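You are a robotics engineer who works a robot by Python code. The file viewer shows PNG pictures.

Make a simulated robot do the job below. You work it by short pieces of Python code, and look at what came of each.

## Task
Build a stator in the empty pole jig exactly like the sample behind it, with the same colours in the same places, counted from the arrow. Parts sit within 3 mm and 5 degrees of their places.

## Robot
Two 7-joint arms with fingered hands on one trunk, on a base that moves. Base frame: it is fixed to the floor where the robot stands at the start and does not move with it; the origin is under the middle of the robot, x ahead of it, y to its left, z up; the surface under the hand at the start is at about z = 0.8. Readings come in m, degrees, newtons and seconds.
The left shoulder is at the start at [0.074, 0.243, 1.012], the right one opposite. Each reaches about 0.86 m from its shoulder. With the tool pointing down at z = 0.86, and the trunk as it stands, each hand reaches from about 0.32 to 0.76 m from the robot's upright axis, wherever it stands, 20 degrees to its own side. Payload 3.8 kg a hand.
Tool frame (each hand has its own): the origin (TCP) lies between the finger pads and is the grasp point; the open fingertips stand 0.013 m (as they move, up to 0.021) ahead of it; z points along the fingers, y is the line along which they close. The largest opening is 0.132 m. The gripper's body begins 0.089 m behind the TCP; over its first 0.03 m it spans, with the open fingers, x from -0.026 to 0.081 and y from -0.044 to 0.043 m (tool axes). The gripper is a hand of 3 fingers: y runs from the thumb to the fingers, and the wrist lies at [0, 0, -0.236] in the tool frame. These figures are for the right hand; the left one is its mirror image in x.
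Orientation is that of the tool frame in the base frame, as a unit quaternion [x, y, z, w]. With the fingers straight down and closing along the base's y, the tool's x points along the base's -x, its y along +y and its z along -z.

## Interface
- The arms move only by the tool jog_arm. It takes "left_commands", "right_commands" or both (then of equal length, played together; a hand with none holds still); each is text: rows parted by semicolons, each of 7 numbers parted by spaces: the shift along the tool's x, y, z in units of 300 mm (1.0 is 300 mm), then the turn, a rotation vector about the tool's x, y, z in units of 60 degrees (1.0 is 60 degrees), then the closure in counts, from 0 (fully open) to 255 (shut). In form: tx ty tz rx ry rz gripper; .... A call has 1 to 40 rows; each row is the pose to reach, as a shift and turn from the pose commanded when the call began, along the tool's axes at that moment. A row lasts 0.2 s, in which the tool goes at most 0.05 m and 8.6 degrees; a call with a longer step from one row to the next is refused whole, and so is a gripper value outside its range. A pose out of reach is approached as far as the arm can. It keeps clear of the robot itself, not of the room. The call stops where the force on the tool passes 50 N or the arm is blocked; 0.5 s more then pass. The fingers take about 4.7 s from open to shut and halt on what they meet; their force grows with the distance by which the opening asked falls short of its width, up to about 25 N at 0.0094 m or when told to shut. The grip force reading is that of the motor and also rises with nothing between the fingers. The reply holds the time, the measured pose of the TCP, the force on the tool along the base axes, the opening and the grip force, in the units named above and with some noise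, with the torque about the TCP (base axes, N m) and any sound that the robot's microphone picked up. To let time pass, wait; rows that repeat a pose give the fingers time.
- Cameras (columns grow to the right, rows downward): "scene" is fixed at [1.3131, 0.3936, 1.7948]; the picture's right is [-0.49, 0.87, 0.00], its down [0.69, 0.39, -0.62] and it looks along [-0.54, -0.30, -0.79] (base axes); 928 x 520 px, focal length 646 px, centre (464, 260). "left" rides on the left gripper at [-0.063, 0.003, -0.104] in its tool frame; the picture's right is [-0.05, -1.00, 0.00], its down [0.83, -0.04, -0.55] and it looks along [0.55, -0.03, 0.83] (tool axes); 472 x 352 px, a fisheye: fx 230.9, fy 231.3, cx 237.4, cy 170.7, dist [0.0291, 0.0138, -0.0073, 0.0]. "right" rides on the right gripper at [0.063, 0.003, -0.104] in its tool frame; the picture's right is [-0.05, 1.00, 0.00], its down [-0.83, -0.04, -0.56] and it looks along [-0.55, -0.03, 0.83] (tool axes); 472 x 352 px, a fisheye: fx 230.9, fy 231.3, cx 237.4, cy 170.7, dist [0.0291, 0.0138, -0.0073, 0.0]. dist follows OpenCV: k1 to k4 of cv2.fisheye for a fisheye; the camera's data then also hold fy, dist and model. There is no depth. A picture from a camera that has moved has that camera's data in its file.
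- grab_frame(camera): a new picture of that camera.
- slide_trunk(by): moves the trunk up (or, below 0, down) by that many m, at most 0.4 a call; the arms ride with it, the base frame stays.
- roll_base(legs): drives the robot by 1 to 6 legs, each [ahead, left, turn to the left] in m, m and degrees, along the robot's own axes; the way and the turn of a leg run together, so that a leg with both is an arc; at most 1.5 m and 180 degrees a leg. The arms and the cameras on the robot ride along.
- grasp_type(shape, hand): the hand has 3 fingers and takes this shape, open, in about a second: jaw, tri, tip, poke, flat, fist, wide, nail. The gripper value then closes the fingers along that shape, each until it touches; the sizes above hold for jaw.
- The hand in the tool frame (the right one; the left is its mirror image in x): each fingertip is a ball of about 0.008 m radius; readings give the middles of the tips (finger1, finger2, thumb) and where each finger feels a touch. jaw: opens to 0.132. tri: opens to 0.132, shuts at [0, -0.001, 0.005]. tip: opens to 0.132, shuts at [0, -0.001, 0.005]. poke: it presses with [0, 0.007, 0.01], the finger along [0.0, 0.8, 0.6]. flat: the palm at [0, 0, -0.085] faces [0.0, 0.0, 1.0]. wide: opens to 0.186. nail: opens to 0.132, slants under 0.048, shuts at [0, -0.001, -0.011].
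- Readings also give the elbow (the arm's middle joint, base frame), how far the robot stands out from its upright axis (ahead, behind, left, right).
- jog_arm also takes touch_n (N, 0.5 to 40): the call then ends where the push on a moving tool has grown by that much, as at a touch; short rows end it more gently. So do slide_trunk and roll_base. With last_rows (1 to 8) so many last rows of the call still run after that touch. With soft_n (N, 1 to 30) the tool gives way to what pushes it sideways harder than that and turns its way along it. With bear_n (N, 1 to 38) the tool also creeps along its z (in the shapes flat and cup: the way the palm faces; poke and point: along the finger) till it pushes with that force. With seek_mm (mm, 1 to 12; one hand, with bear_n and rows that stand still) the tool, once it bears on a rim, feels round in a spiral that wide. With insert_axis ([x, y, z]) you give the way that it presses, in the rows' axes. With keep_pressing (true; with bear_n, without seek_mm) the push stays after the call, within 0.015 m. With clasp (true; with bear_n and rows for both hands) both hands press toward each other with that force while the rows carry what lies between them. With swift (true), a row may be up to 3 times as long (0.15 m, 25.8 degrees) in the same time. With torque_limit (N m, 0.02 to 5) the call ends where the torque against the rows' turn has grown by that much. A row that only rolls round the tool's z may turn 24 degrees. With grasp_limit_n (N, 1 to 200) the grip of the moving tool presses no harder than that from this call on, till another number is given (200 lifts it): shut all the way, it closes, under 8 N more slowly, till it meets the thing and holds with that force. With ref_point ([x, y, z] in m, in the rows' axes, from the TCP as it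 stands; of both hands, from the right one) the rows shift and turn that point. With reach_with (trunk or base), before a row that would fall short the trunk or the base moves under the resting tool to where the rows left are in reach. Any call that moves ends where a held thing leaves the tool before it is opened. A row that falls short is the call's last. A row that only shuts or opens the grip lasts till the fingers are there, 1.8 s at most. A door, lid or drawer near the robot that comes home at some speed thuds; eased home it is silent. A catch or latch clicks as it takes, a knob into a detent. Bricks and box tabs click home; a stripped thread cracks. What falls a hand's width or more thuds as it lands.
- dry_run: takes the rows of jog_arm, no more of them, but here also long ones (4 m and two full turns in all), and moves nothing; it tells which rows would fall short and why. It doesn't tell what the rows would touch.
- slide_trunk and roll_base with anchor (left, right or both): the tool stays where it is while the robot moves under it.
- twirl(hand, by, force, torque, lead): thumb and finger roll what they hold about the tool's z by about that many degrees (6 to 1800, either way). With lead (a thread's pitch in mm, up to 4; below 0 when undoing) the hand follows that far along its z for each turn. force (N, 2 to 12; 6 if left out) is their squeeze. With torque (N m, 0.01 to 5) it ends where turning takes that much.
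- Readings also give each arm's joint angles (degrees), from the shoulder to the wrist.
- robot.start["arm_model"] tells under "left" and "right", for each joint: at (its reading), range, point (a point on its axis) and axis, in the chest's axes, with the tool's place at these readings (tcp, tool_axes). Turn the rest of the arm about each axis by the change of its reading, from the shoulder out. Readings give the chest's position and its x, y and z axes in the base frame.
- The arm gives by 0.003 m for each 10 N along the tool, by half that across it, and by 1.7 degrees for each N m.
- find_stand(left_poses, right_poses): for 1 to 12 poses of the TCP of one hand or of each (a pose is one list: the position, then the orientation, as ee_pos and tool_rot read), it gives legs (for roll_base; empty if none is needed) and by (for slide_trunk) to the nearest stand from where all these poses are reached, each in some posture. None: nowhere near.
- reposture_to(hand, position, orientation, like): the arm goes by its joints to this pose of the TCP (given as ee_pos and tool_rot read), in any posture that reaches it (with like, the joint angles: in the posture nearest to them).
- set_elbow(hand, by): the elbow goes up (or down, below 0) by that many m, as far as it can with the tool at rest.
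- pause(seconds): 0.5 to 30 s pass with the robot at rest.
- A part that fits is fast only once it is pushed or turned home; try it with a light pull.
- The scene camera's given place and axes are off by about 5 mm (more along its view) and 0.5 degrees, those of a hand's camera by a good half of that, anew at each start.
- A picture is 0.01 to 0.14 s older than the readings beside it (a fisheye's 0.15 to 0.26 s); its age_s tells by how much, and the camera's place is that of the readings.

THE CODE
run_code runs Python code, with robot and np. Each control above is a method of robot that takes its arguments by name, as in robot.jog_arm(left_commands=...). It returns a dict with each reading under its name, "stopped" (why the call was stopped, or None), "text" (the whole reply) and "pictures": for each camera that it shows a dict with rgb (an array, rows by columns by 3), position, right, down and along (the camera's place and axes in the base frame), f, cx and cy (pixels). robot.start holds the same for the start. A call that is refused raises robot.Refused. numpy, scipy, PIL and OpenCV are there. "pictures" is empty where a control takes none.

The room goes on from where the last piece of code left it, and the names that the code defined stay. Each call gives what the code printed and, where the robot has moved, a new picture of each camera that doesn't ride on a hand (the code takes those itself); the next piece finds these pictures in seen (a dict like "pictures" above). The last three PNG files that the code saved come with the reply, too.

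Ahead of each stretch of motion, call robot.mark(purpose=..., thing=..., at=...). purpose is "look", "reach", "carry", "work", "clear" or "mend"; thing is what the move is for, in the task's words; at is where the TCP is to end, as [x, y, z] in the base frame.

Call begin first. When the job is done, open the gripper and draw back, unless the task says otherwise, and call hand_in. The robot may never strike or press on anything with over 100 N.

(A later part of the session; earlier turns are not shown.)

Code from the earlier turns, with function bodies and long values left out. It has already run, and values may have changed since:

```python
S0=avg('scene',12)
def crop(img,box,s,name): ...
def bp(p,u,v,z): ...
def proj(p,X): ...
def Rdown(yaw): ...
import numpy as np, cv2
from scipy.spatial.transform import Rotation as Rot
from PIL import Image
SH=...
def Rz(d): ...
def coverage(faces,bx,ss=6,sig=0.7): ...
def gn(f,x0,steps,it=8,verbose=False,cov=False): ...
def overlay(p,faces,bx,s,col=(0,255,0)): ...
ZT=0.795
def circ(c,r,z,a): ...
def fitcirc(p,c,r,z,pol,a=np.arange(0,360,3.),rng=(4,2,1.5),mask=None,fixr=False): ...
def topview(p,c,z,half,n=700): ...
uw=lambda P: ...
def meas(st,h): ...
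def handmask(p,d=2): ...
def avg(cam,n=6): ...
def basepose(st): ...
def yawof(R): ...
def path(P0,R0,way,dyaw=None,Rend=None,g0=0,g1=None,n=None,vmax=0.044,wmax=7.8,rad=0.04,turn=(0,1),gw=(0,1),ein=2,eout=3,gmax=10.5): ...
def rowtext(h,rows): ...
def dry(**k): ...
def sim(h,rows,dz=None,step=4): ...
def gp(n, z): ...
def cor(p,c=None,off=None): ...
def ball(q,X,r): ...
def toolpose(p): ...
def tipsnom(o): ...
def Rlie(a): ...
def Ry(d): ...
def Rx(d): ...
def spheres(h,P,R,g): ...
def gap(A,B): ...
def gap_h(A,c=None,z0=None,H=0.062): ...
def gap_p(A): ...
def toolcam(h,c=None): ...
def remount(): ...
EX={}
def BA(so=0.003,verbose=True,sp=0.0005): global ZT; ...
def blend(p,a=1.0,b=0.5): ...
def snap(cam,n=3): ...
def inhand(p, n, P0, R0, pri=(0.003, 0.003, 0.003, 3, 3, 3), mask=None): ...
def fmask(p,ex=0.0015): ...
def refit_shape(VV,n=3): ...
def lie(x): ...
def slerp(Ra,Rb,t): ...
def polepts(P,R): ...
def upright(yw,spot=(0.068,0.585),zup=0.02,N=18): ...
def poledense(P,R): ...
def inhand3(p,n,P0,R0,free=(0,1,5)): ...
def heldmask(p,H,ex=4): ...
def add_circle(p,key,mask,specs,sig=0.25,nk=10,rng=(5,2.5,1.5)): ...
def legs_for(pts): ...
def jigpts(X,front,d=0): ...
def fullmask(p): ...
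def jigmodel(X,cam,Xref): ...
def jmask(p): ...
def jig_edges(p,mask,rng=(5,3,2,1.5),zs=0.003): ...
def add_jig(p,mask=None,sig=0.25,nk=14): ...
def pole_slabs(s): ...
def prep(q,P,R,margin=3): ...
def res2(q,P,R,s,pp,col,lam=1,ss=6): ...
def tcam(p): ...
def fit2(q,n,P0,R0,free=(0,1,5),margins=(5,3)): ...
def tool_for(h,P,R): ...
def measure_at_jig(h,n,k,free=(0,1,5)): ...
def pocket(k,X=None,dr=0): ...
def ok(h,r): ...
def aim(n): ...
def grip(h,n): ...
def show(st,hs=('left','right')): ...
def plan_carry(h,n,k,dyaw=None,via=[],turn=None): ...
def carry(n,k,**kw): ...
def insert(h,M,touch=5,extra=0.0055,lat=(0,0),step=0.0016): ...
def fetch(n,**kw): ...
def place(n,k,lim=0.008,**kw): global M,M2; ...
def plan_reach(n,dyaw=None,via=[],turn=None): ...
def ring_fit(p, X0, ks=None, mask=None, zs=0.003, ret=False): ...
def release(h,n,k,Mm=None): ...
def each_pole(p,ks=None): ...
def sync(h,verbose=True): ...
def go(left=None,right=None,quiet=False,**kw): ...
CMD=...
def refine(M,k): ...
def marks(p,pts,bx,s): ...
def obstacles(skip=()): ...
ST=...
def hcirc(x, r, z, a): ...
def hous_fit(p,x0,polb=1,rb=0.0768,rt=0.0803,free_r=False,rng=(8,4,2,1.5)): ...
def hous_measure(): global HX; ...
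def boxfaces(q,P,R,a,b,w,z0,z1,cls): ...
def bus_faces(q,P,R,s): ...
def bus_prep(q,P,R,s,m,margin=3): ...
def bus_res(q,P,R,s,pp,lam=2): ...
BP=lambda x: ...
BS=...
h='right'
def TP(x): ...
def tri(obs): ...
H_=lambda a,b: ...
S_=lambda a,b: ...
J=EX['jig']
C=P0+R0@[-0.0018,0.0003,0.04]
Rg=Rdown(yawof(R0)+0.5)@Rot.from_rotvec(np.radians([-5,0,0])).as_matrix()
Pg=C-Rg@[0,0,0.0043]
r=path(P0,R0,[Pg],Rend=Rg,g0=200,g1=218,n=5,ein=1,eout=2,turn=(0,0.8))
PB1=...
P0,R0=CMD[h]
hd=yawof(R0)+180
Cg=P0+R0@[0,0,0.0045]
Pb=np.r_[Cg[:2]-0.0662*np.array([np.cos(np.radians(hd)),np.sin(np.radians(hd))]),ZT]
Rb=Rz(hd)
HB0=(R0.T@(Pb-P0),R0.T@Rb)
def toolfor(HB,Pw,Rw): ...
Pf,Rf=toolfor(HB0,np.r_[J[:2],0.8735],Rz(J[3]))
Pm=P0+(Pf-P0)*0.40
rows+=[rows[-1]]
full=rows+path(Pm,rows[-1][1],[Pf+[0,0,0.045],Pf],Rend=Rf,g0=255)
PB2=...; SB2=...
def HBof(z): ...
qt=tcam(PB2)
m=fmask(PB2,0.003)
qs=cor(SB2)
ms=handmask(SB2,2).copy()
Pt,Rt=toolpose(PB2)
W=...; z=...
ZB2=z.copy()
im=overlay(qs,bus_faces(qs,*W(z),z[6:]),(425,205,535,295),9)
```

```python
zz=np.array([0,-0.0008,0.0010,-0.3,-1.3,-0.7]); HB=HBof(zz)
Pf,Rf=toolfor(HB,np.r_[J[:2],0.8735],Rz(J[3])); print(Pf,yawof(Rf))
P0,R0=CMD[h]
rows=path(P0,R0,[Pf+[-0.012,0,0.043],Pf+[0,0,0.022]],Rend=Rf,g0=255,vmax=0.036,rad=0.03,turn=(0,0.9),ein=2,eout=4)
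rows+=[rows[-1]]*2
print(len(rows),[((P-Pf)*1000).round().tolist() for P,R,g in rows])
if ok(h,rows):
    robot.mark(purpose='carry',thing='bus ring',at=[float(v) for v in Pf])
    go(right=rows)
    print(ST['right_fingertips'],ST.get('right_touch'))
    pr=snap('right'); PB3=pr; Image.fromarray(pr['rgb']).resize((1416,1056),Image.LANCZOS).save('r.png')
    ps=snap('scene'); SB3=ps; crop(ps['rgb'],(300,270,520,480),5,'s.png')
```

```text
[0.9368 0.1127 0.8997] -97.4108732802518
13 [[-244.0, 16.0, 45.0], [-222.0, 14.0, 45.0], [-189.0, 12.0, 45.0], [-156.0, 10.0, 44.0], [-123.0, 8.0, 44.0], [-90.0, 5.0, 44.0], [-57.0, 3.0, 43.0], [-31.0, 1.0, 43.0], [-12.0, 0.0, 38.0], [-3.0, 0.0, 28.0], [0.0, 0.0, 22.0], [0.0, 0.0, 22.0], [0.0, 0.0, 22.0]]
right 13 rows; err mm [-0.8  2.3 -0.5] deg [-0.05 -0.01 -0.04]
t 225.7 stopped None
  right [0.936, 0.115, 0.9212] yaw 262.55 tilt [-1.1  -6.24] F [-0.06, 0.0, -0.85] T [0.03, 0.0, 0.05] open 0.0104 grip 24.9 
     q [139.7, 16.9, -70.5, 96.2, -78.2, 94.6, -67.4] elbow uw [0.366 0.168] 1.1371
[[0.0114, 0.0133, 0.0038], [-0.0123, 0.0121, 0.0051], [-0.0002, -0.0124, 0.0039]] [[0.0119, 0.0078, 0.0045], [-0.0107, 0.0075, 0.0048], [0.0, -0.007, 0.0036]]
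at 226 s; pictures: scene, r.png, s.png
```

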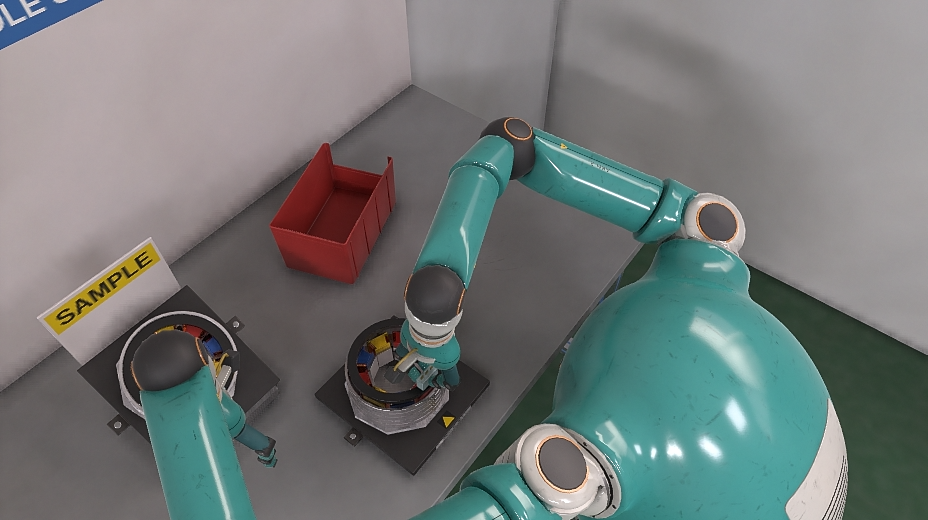

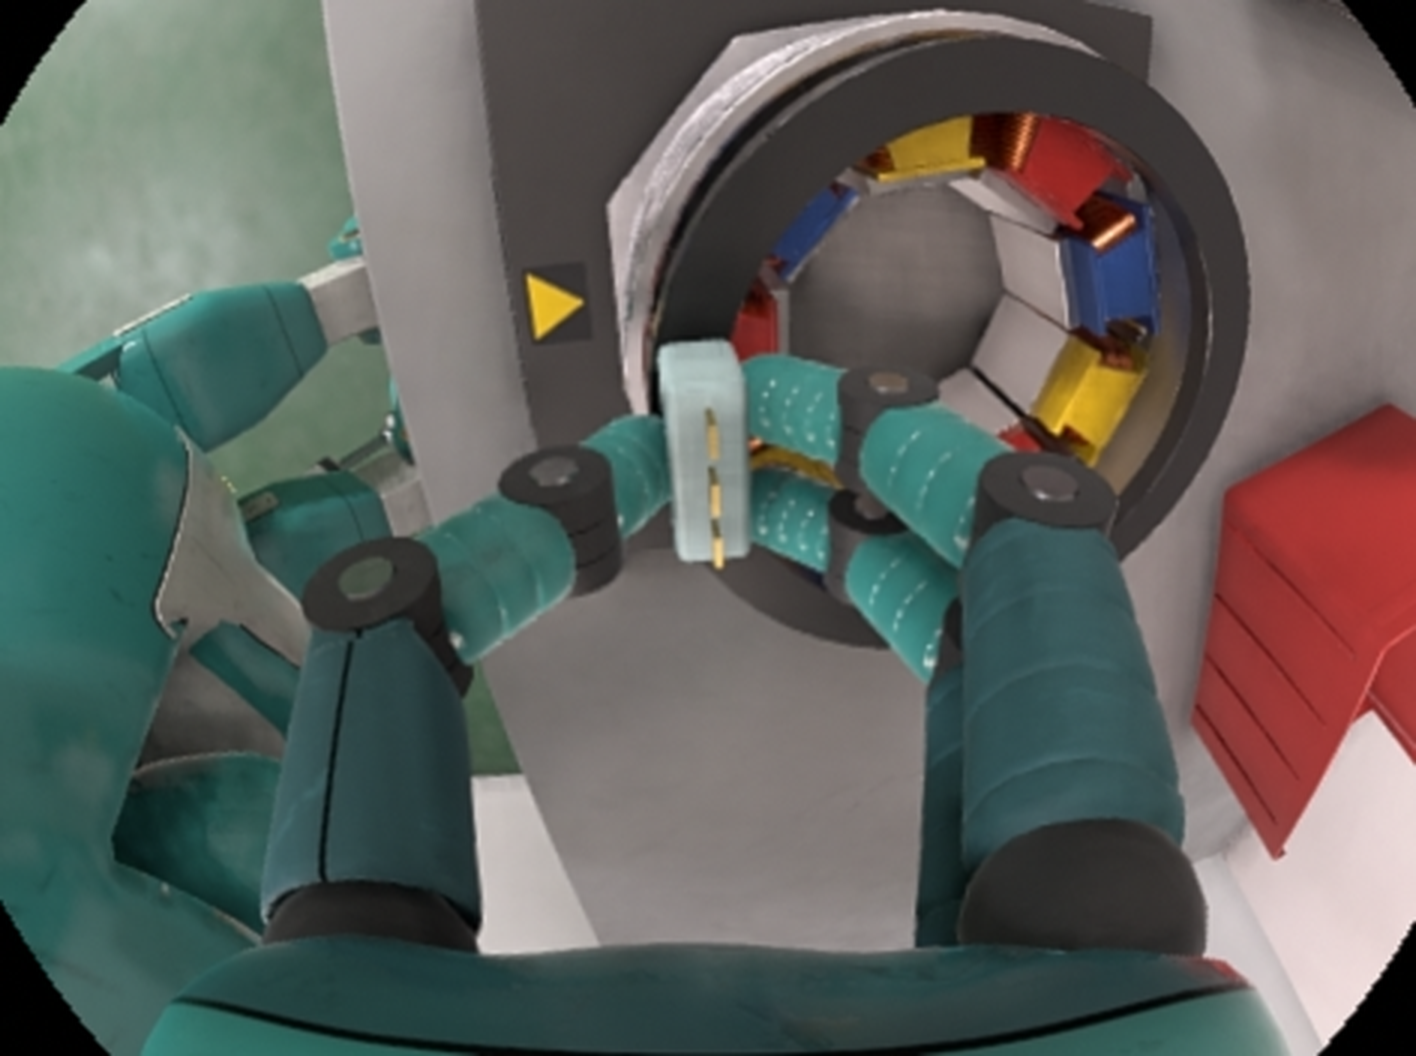

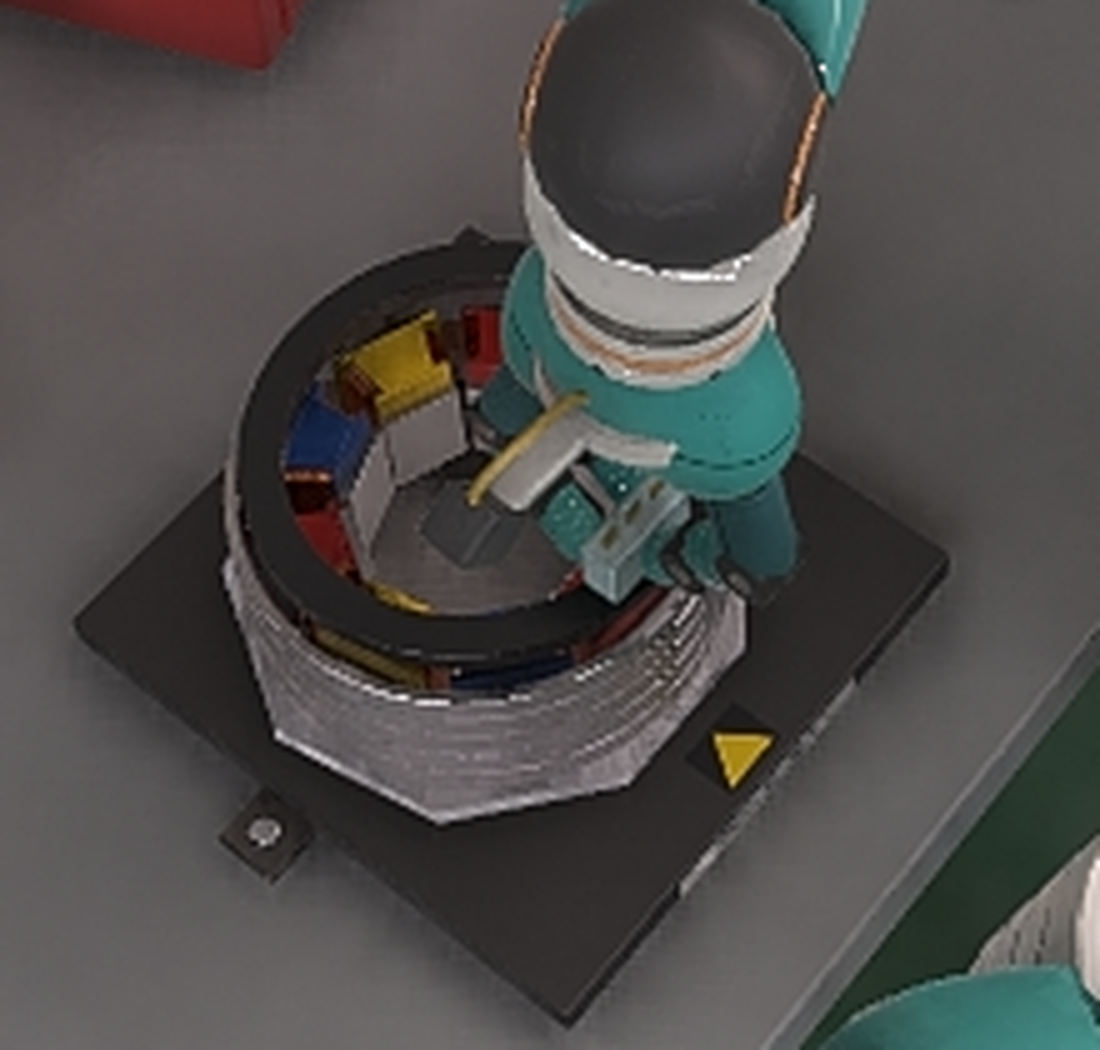

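```python
qt=tcam(PB3); q=cor(PB3); m=fmask(PB3,0.003); Pt,Rt=toolpose(PB3)
BS2=ZB2[6:].copy()
C_,_=coverage(bus_faces(qt,*HBof(ZB2),BS2),(0,0,472,352),2,0.3)
mr=(1-cv2.dilate((C_[...,0]<0.5).astype(np.uint8),np.ones((5,5),np.uint8)))*m
X,n_,e_,pts=ring_fit(PB3,J,mask=mr,ret=True); print('jig seen',X[:4],((X[:3]-J[:3])*1000).round(1),n_,e_)
for nm,z_ in (('fit',ZB2),('used',zz)):
    Pw=Pt+Rt@HBof(z_)[0]; Rw=Rt@HBof(z_)[1]
    print(nm,'ring - jig',((Pw[:2]-X[:2])*1000).round(1),'bottom over caps',round((Pw[2]-(0.8735+X[2]-J[2]))*1000,1),'heading',round(np.degrees(np.arctan2(Rw[1,0],Rw[0,0]))-X[3],2),'tilt',np.degrees(Rw[:2,2]).round(2))
print('cmd',CMD[h][0],'pic',Pt)
a=np.arange(0,360,4.)
faces=[([proj(q,circ(X,r,0.884+X[2]-J[2],a))],'x') for r in (0.0826,0.0785)]
im=overlay(q,faces,(190,0,430,230),5); im=np.array(im)
for u,v in pts: cv2.circle(im,(int((u-190)*5),int(v*5)),3,(255,255,255),-1)
Image.fromarray(im).save('o.png')
# scene view of the ring
qs=cor(SB3); ms=np.ones((520,928),np.uint8); ms[260:400,395:470]=0; ms[345:388,382:400]=0
Pw=Pt+Rt@HB[0]; Rw=Rt@HB[1]
pp=bus_prep(qs,Pw,Rw,BS2,ms,2); f=lambda d:np.r_[bus_res(qs,Pw+d,Rw,BS2,pp),d[2]*3e4]
d,_=gn(f,np.zeros(3),[3e-4]*3); print('scene ring - rim',((Pw+d-[0.9278,0.0471,0.884])*1000).round(1))
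```

```text
jig seen [ 0.9284  0.0486  0.8243 81.9111] [0.4 1.8 2.5] 53 0.26
fit ring - jig [-1.3  0.7] bottom over caps 20.6 heading -0.78 tilt [-0.89 -0.38]
used ring - jig [-1.3  0.3] bottom over caps 19.4 heading -0.08 tilt [-0.03  0.03]
cmd [0.9369 0.1126 0.9214] pic [0.9359 0.1148 0.9215]
scene ring - rim [-0.1  1.5 11.7]
at 226 s; pictures: o.png
```

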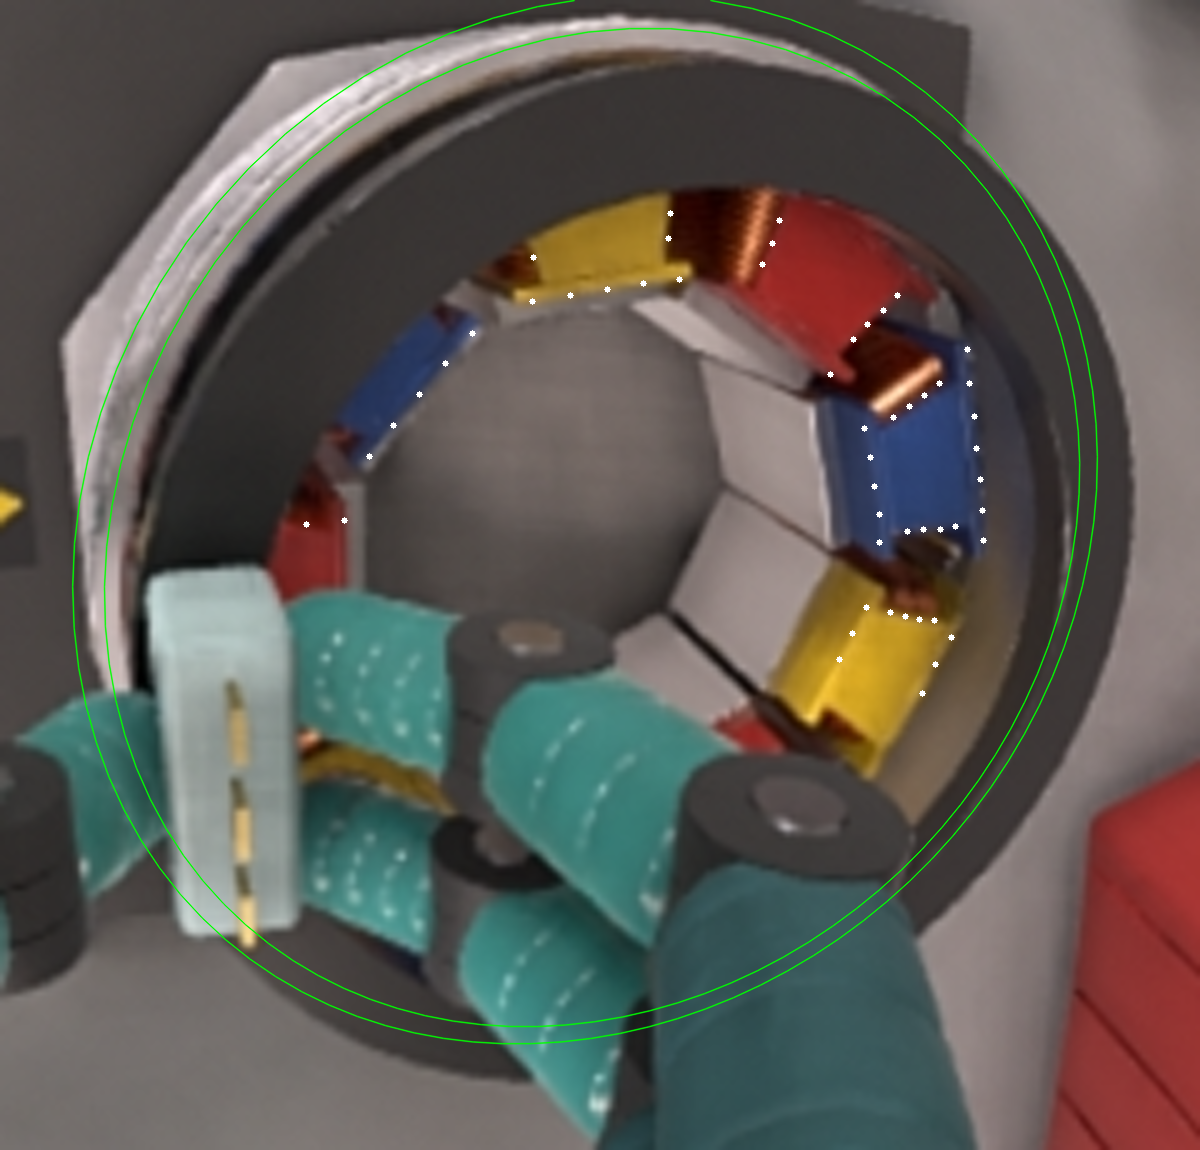

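```python
P0,R0=CMD[h]; dxy=np.array([0.0009,-0.0009,0])
dz=np.cumsum([4,4,3.5,3,2.5,2,1.5,1.2,1,1])/1000
rows=[(P0+dxy*min(1,(i+1)/2)-[0,0,d],R0,255) for i,d in enumerate(dz)]
robot.mark(purpose='carry',thing='bus ring',at=[float(v) for v in P0+dxy-[0,0,0.022]])
go(right=rows,touch_n=3)
print(ST['right_fingertips'],ST.get('right_touch'),'lowered',((CMD[h][0]-P0)*1000).round(1)); print(ST['text'][-300:])
pr=snap('right'); PB4=pr; Image.fromarray(pr['rgb']).resize((1416,1056),Image.LANCZOS).save('r.png')
ps=snap('scene'); SB4=ps; crop(ps['rgb'],(300,270,520,480),5,'s.png')
```

```text
right 10 rows; err mm [-0.1  1.5  2.1] deg [-0.06 -0.13 -0.04]
t 228.5 stopped stopped in row 10 (right hand): the force on the tool changed by as much as was asked; the commanded pose now lies on the row's line, as far along as the tool got
  right [0.9377, 0.1132, 0.8998] yaw 262.54 tilt [-0.98 -6.24] F [0.6, -0.1, 0.3] T [0.07, 0.02, 0.01] open 0.0106 grip 25.4 
     q [137.9, 16.2, -72.2, 96.8, -80.4, 93.0, -67.0] elbow uw [0.364 0.166] 1.127
[[0.0118, 0.0117, 0.004], [-0.0123, 0.0121, 0.0051], [0.0, -0.013, 0.0025]] [[0.0117, 0.0071, 0.0039], [-0.0113, 0.0066, 0.0059], [-0.0001, -0.0072, 0.0045]] lowered [  0.6  -1.1 -22.3]
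n: [0.8085, 0.4108, 1.0273]
chest axes: [[-0.0845, -0.8549, -0.5119], [0.9952, -0.0983, 0.0], [-0.0503, -0.5094, 0.8591]]
stops so far: 1
stopped in row 10 (right hand): the force on the tool changed by as much as was asked; the commanded pose now lies on the row's line, as far along as the tool got
at 229 s; pictures: scene, r.png, s.png
```

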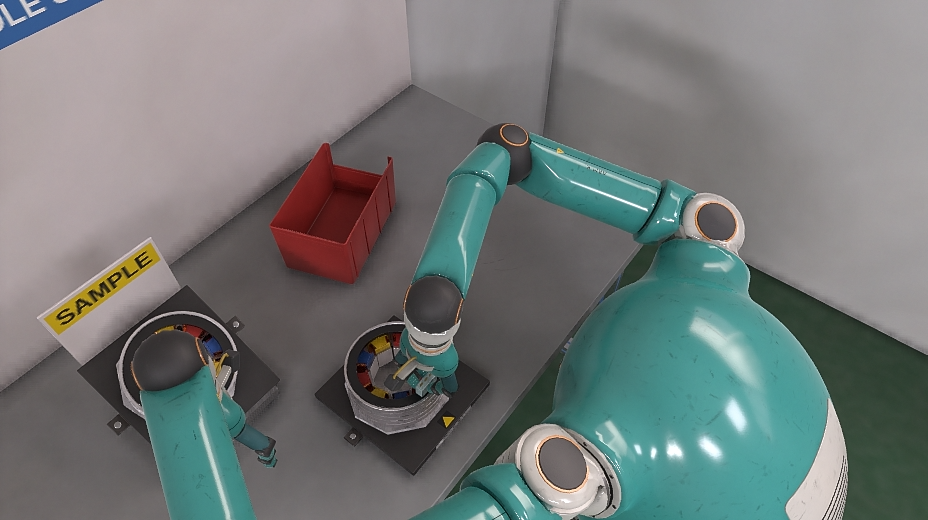

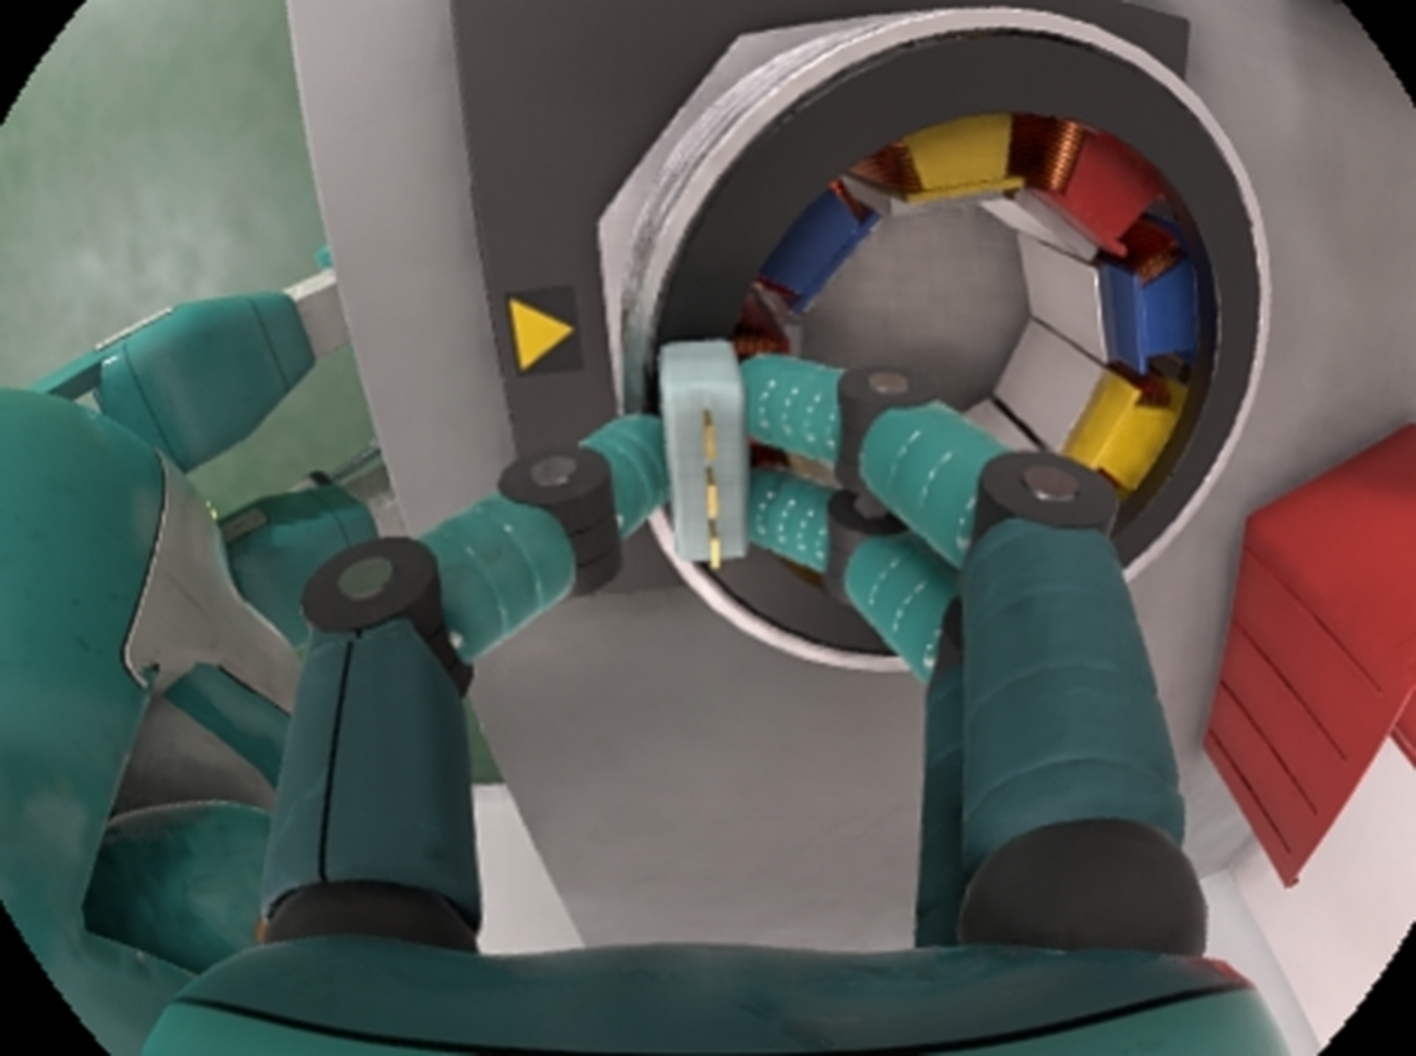

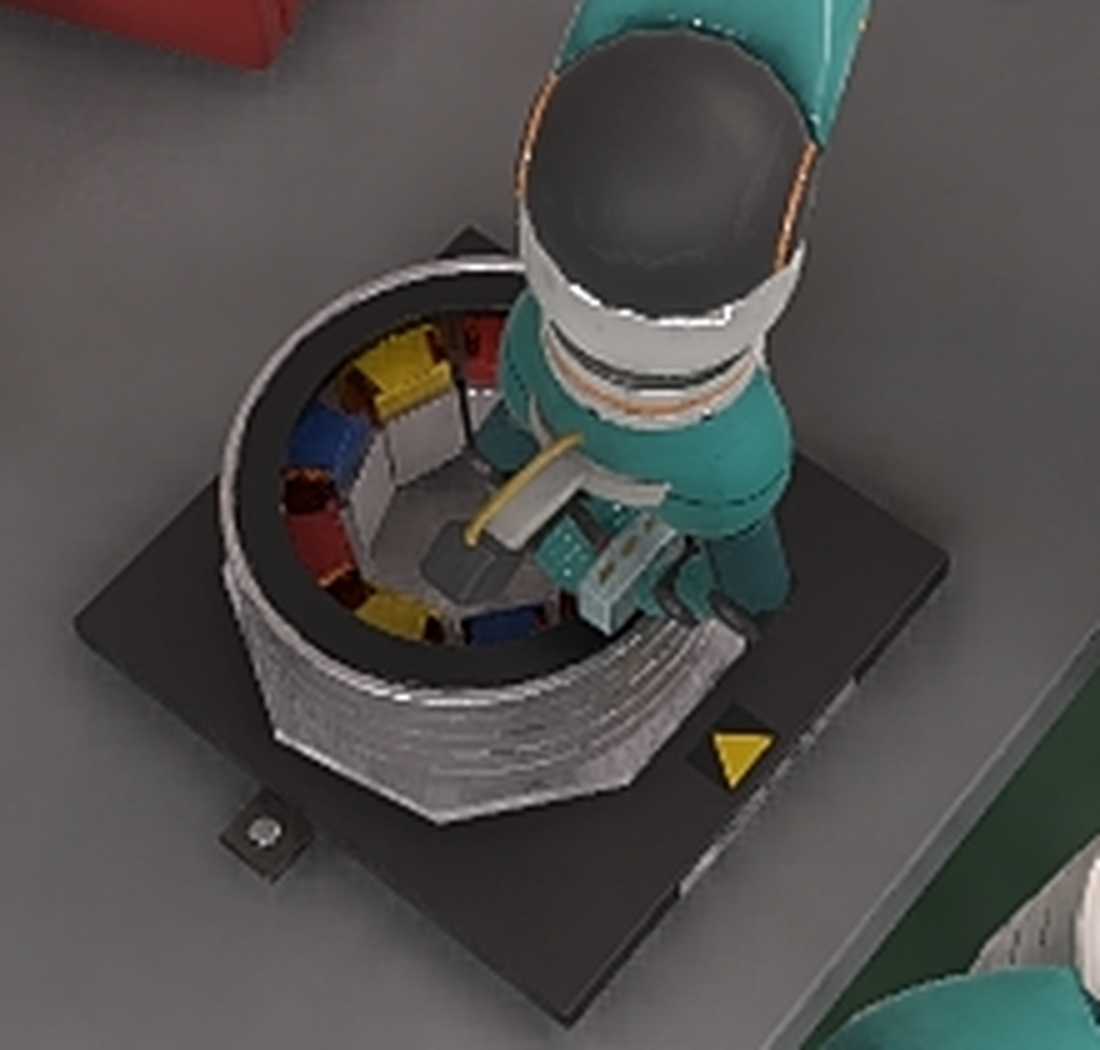

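```python
qt=tcam(PB4); q=cor(PB4); m=fmask(PB4,0.003); Pt,Rt=toolpose(PB4)
def gam(im,g=0.55): return (255*(im/255.)**g).astype(np.uint8)
ims=[np.array(Image.fromarray(gam(p['rgb'])).crop((340,40,430,190)).resize((540,900),Image.LANCZOS)) for p in (PB1,PB3,PB4)]
Image.fromarray(np.hstack(ims)).save('a.png')
crop(gam(SB4['rgb'],0.7),(335,310,460,440),9,'s.png')
crop(gam(S0['rgb'],0.7),(110,300,260,440),8,'s0.png')
C_,_=coverage(bus_faces(qt,*HB0,BS2),(0,0,472,352),2,0.3)
mr=(1-cv2.dilate((C_[...,0]<0.5).astype(np.uint8),np.ones((5,5),np.uint8)))*m
X,n_,e_=ring_fit(PB4,J,mask=mr); print('jig seen',X[:4],((X[:3]-J[:3])*1000).round(1),n_,e_)
```

```text
jig seen [ 0.9287  0.0493  0.8245 81.8941] [0.7 2.5 2.6] 44 0.28
at 229 s; pictures: a.png, s.png, s0.png
```

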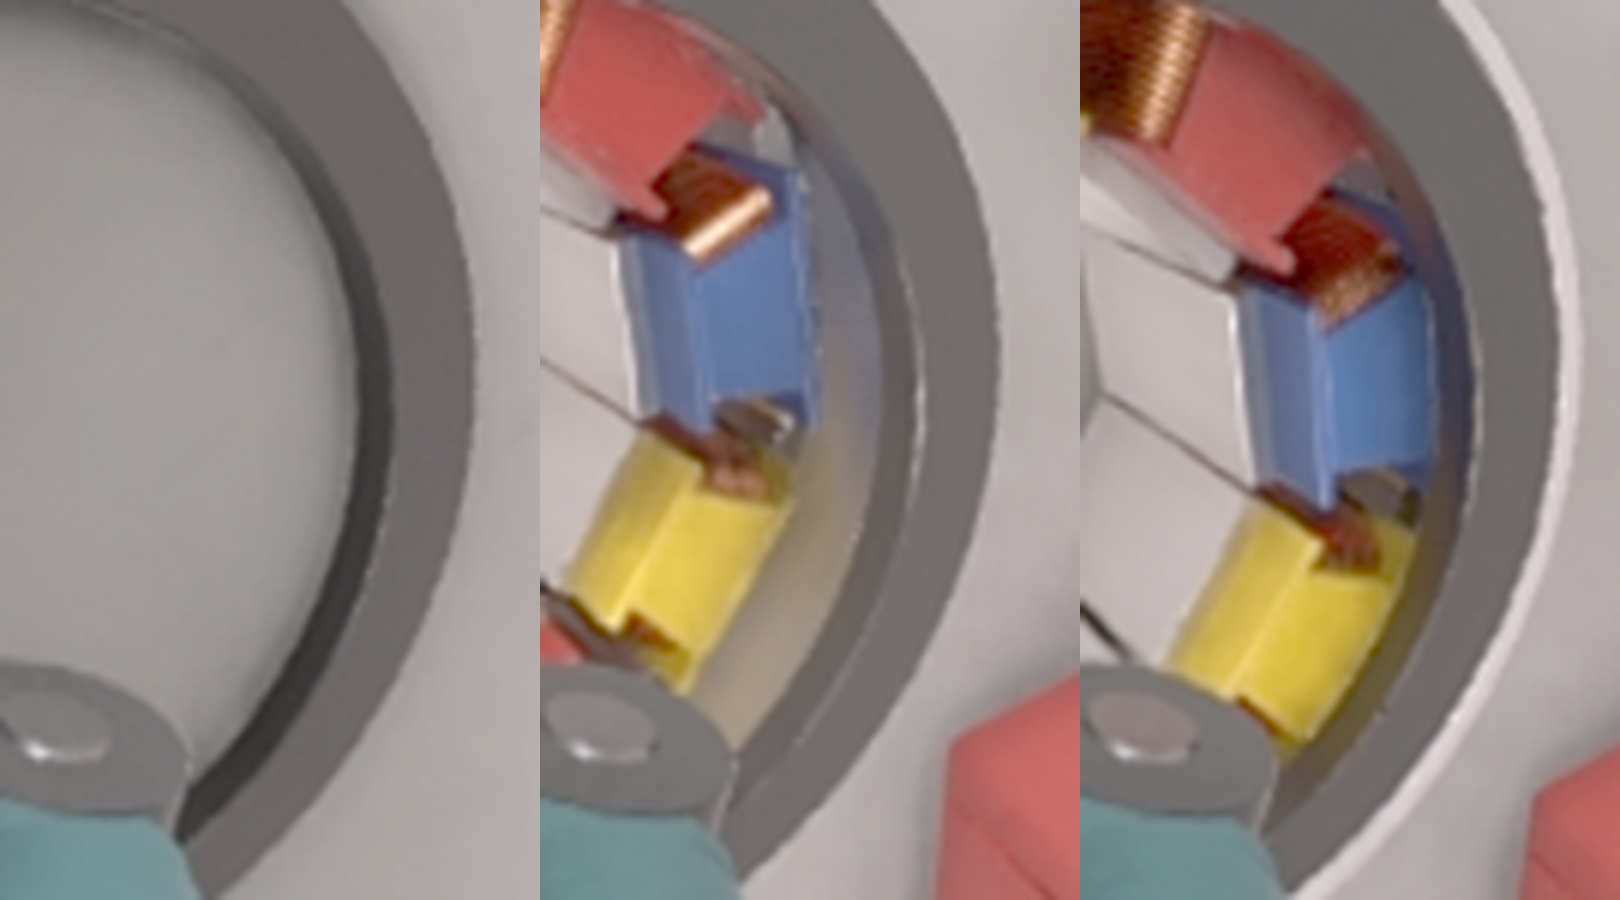

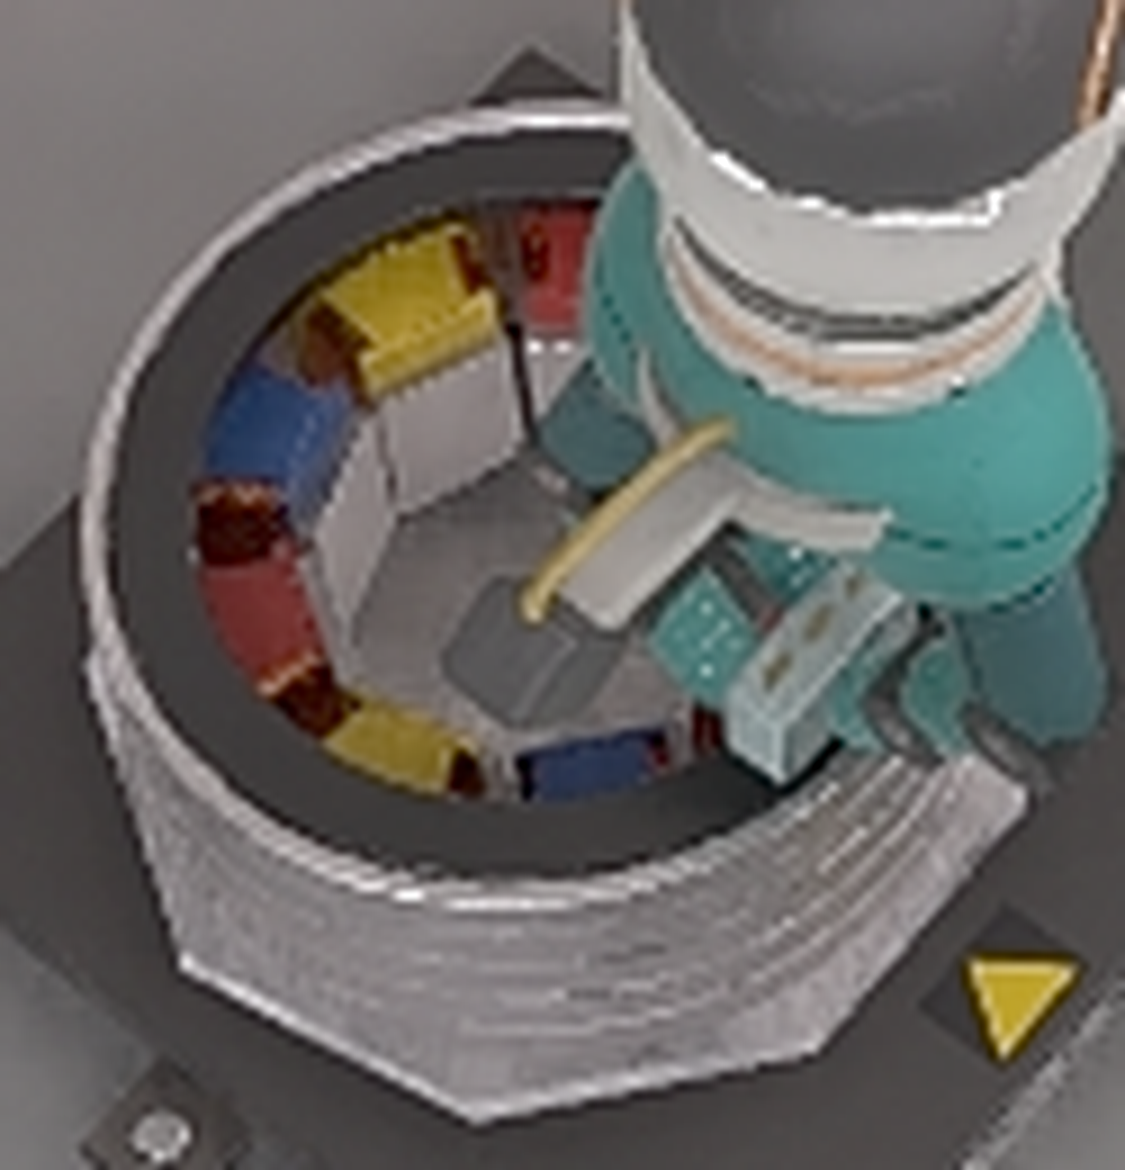

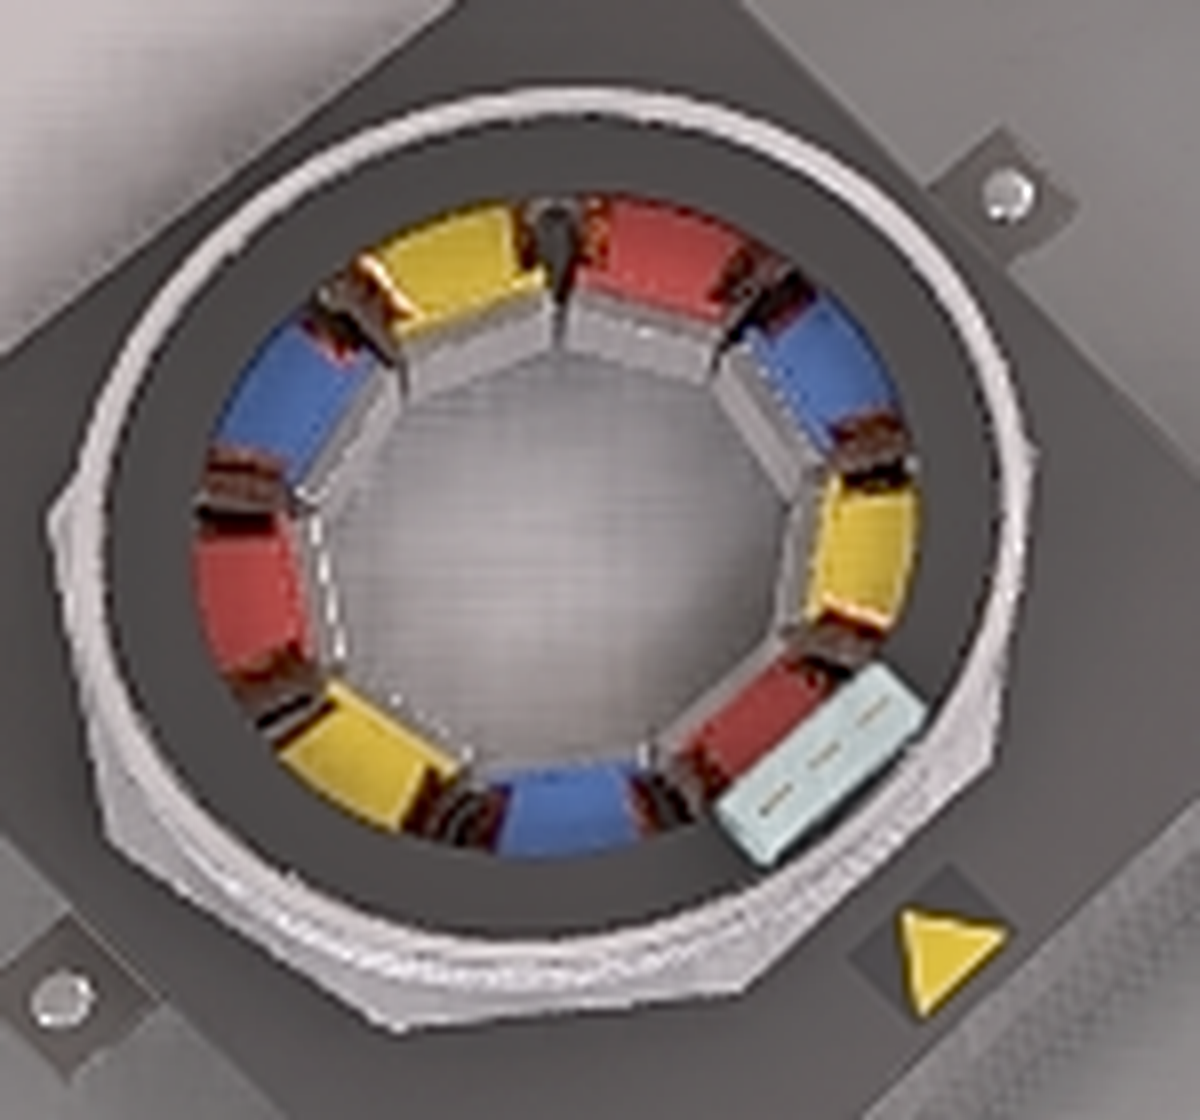

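```python
P0,R0=CMD[h]
E=np.array([0.74,0.11,1.0])
rows=[(P0,R0,208)]+path(P0,R0,[P0+[0,0,0.08],E],Rend=Rdown(yawof(R0)),g0=208,g1=120,gw=(0.2,1),turn=(0.25,1),rad=0.04,vmax=0.036)
print(len(rows),[((P-P0)*1000).round().tolist()+[round(g)] for P,R,g in rows])
if ok(h,rows):
    robot.mark(purpose='clear',thing='bus ring',at=[float(v) for v in E])
    go(right=rows)
    print(ST['text'][-200:])
    pr=snap('right'); Image.fromarray(pr['rgb']).resize((944,704),Image.LANCZOS).save('r.png')
    ps=snap('scene',6); SF=ps; crop(gam(ps['rgb'],0.75),(305,300,500,480),7,'s.png')
```

```text
12 [[0.0, 0.0, 0.0, 208], [0.0, 0.0, 10.0, 208], [0.0, 0.0, 31.0, 208], [-4.0, -0.0, 62.0, 200], [-27.0, -0.0, 81.0, 190], [-58.0, -0.0, 86.0, 180], [-89.0, -1.0, 89.0, 170], [-120.0, -1.0, 93.0, 160], [-151.0, -1.0, 96.0, 150], [-174.0, -1.0, 98.0, 140], [-190.0, -1.0, 100.0, 130], [-198.0, -2.0, 101.0, 120]]
right 12 rows; err mm [1.1 0.8 0.2] deg [-0.23  0.01  0.06]
t 232.2 stopped None
  right [0.7411, 0.1108, 1.0002] yaw 262.66 tilt [-0.01 -0.23] F [0.1, -0.2, 0.7] T [0.0, 0.0, -0.02] open 0.0969 grip 0.0 
     q [137.6, 52.6, -62.1, 115.9, -60.1, 101.0, -78.4] elbow uw [0.165 0.165] 1.1659
5.3]
stands out: [0.543, 0.283, 0.598, 0.391]
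chest position: [0.8083, 0.4103, 1.0274]
chest axes: [[-0.0845, -0.8551, -0.5115], [0.9952, -0.0983, -0.0001], [-0.0502, -0.5091, 0.8593]]
stops so far: 1
at 232 s; pictures: scene, r.png, s.png
```

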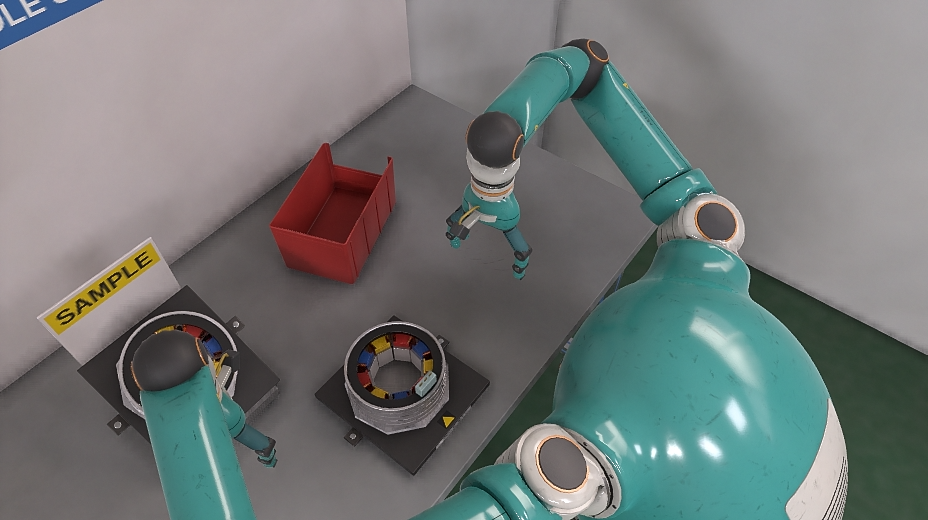

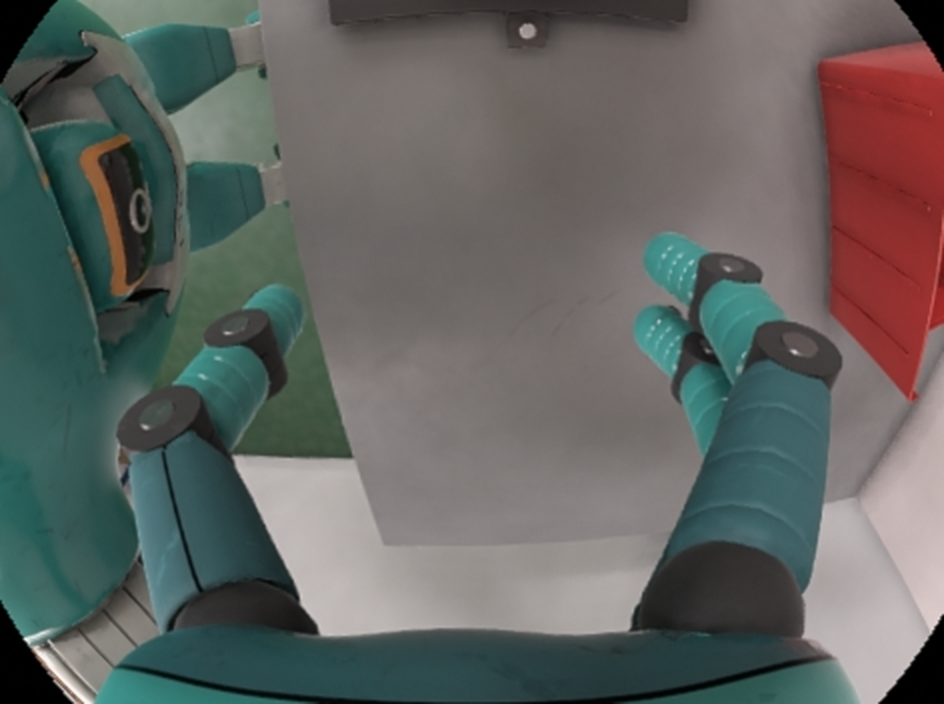

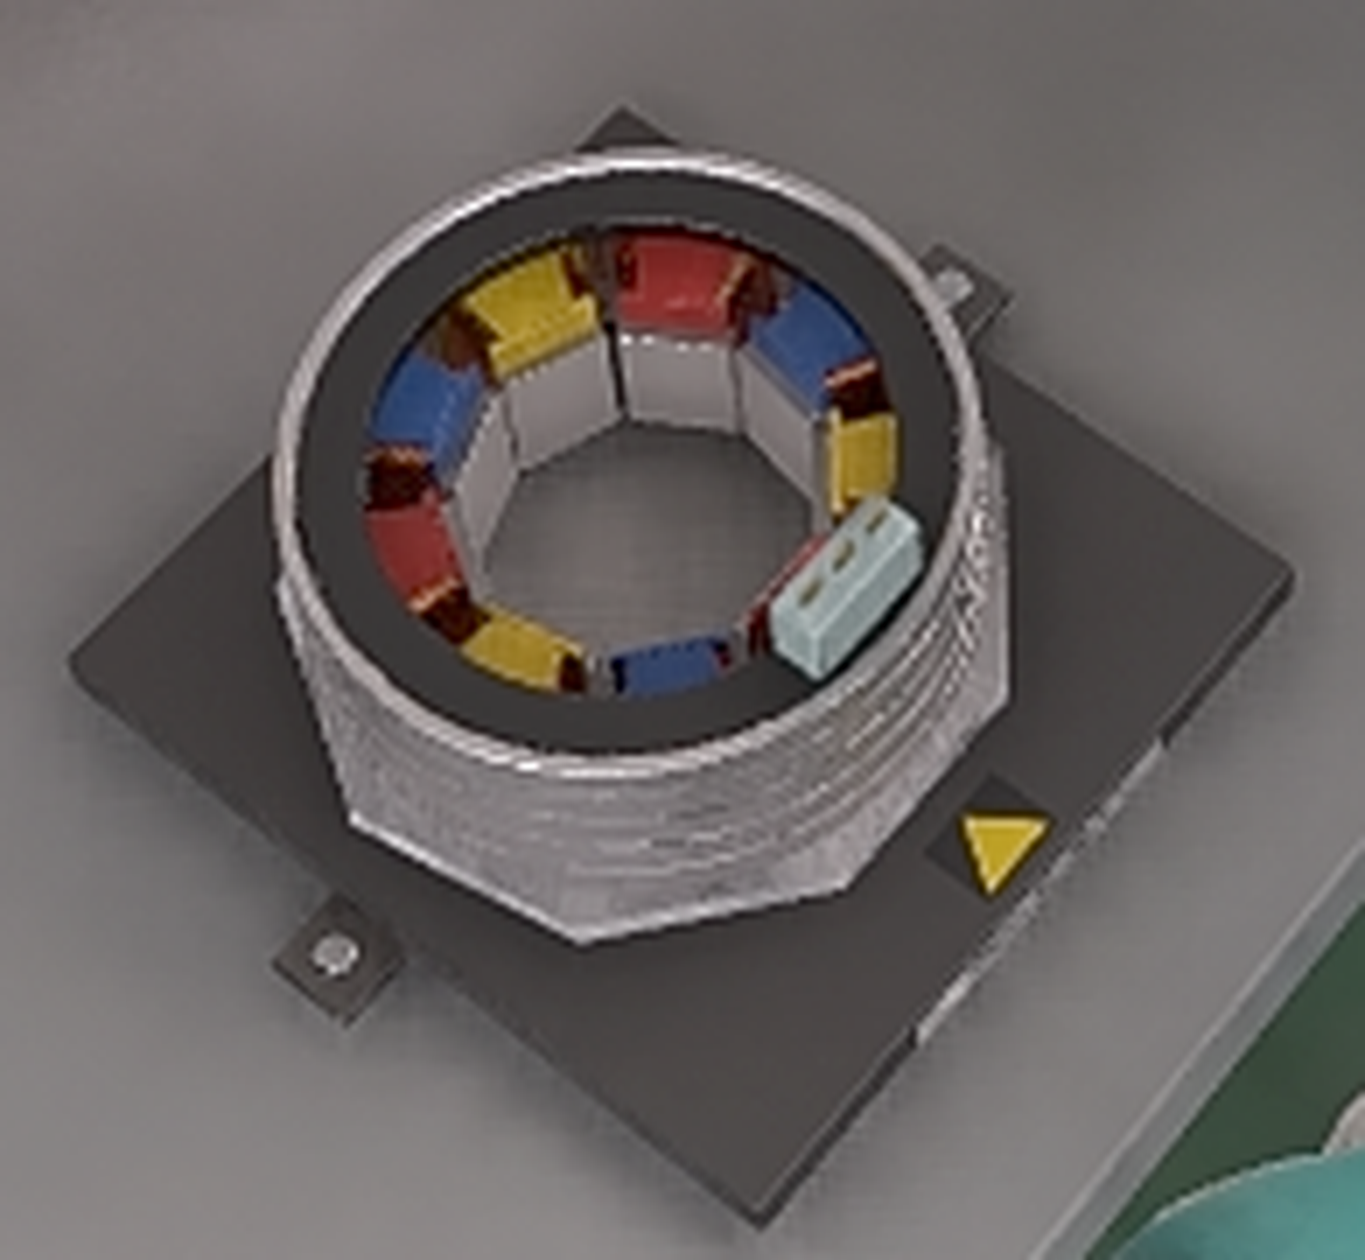

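```python
qs=cor(SF)
Pw,Rw=np.r_[J[:2],0.8740],Rz(J[3]); BS3=np.array([0.0747,0.061,0.007,0.0595,0.0725,0.017,0.0285])
a=np.arange(0,360,4.)
def model(q,P,R):   # P: jig centre at the white top, R: jig axes (x to the arrow)
    T=lambda X:proj(q,np.asarray(X)@R.T+P)
    F=bus_faces(q,P+R@[0,0,0.8740-J[2]],R,BS3)[2:]+[([T(circ([0,0],0.0815,0.8835-J[2],a))],'x')]
    for k in range(9):
        Pk,Rk=pocket(k); loc=lambda v:(Rz(J[3]).T@(Pk+Rk@v-J[:3]))
        F.append(([T([loc(np.array([SH['r2'],s*0.014,SH['H']])) for s in (-1,1)])],'x'))
    return F
im=overlay(qs,model(qs,J[:3],Rz(J[3])),(335,310,465,440),9); (im if isinstance(im,Image.Image) else Image.fromarray(im)).save('o.png')
print({k:np.round(v,4) for k,v in EX.items()})
# pins of the connector
for u,v in ((811,591),(843,554),(876,521)):
    X=bp(qs,305+u/7,300+v/7,0.8740+0.031); d=X[:2]-J[:2]; print('pin r',round(np.hypot(*d)*1000,1),'angle from arrow',round(np.degrees(np.arctan2(d[1],d[0]))-J[3],1))
# poles: change since before the ring went on
C_,_=coverage(bus_faces(qs,Pw,Rw,BS3),(0,0,928,520),1,0.3)
mr=(1-cv2.dilate((C_[...,0]<0.5).astype(np.uint8),np.ones((3,3),np.uint8)))
X,n_,e_=ring_fit(SF,J,mask=mr); print('poles',((X[:3]-J[:3])*1000).round(1),round(X[3]-J[3],2),n_,e_)
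print('rim',fitcirc(qs,J[:2],0.082,0.884,1,a=np.arange(110,320,3.),rng=(2,1.5)))
Image.fromarray(gam(topview(qs,J[:2],0.8745,0.09,900),0.75)).save('t.png')
```

```text
{'hous': array([ 0.3921, -0.1488,  0.8609,  0.0803,  0.0757]), 'jig': array([ 0.928 ,  0.0468,  0.8219, 81.8587,  0.0841,  0.0077,  0.043 ,  0.0665,  0.0442,  0.066 ,  0.0176,  0.2927,  0.0169])}
pin r 64.4 angle from arrow -9.2
pin r 63.3 angle from arrow 0.7
pin r 64.9 angle from arrow 10.2
poles [-0.4 -0.2 -0.2] 0.08 79 0.28
rim (array([0.9282, 0.0462, 0.0828]), np.int64(64), np.float64(0.14))
at 232 s; pictures: o.png, t.png
```

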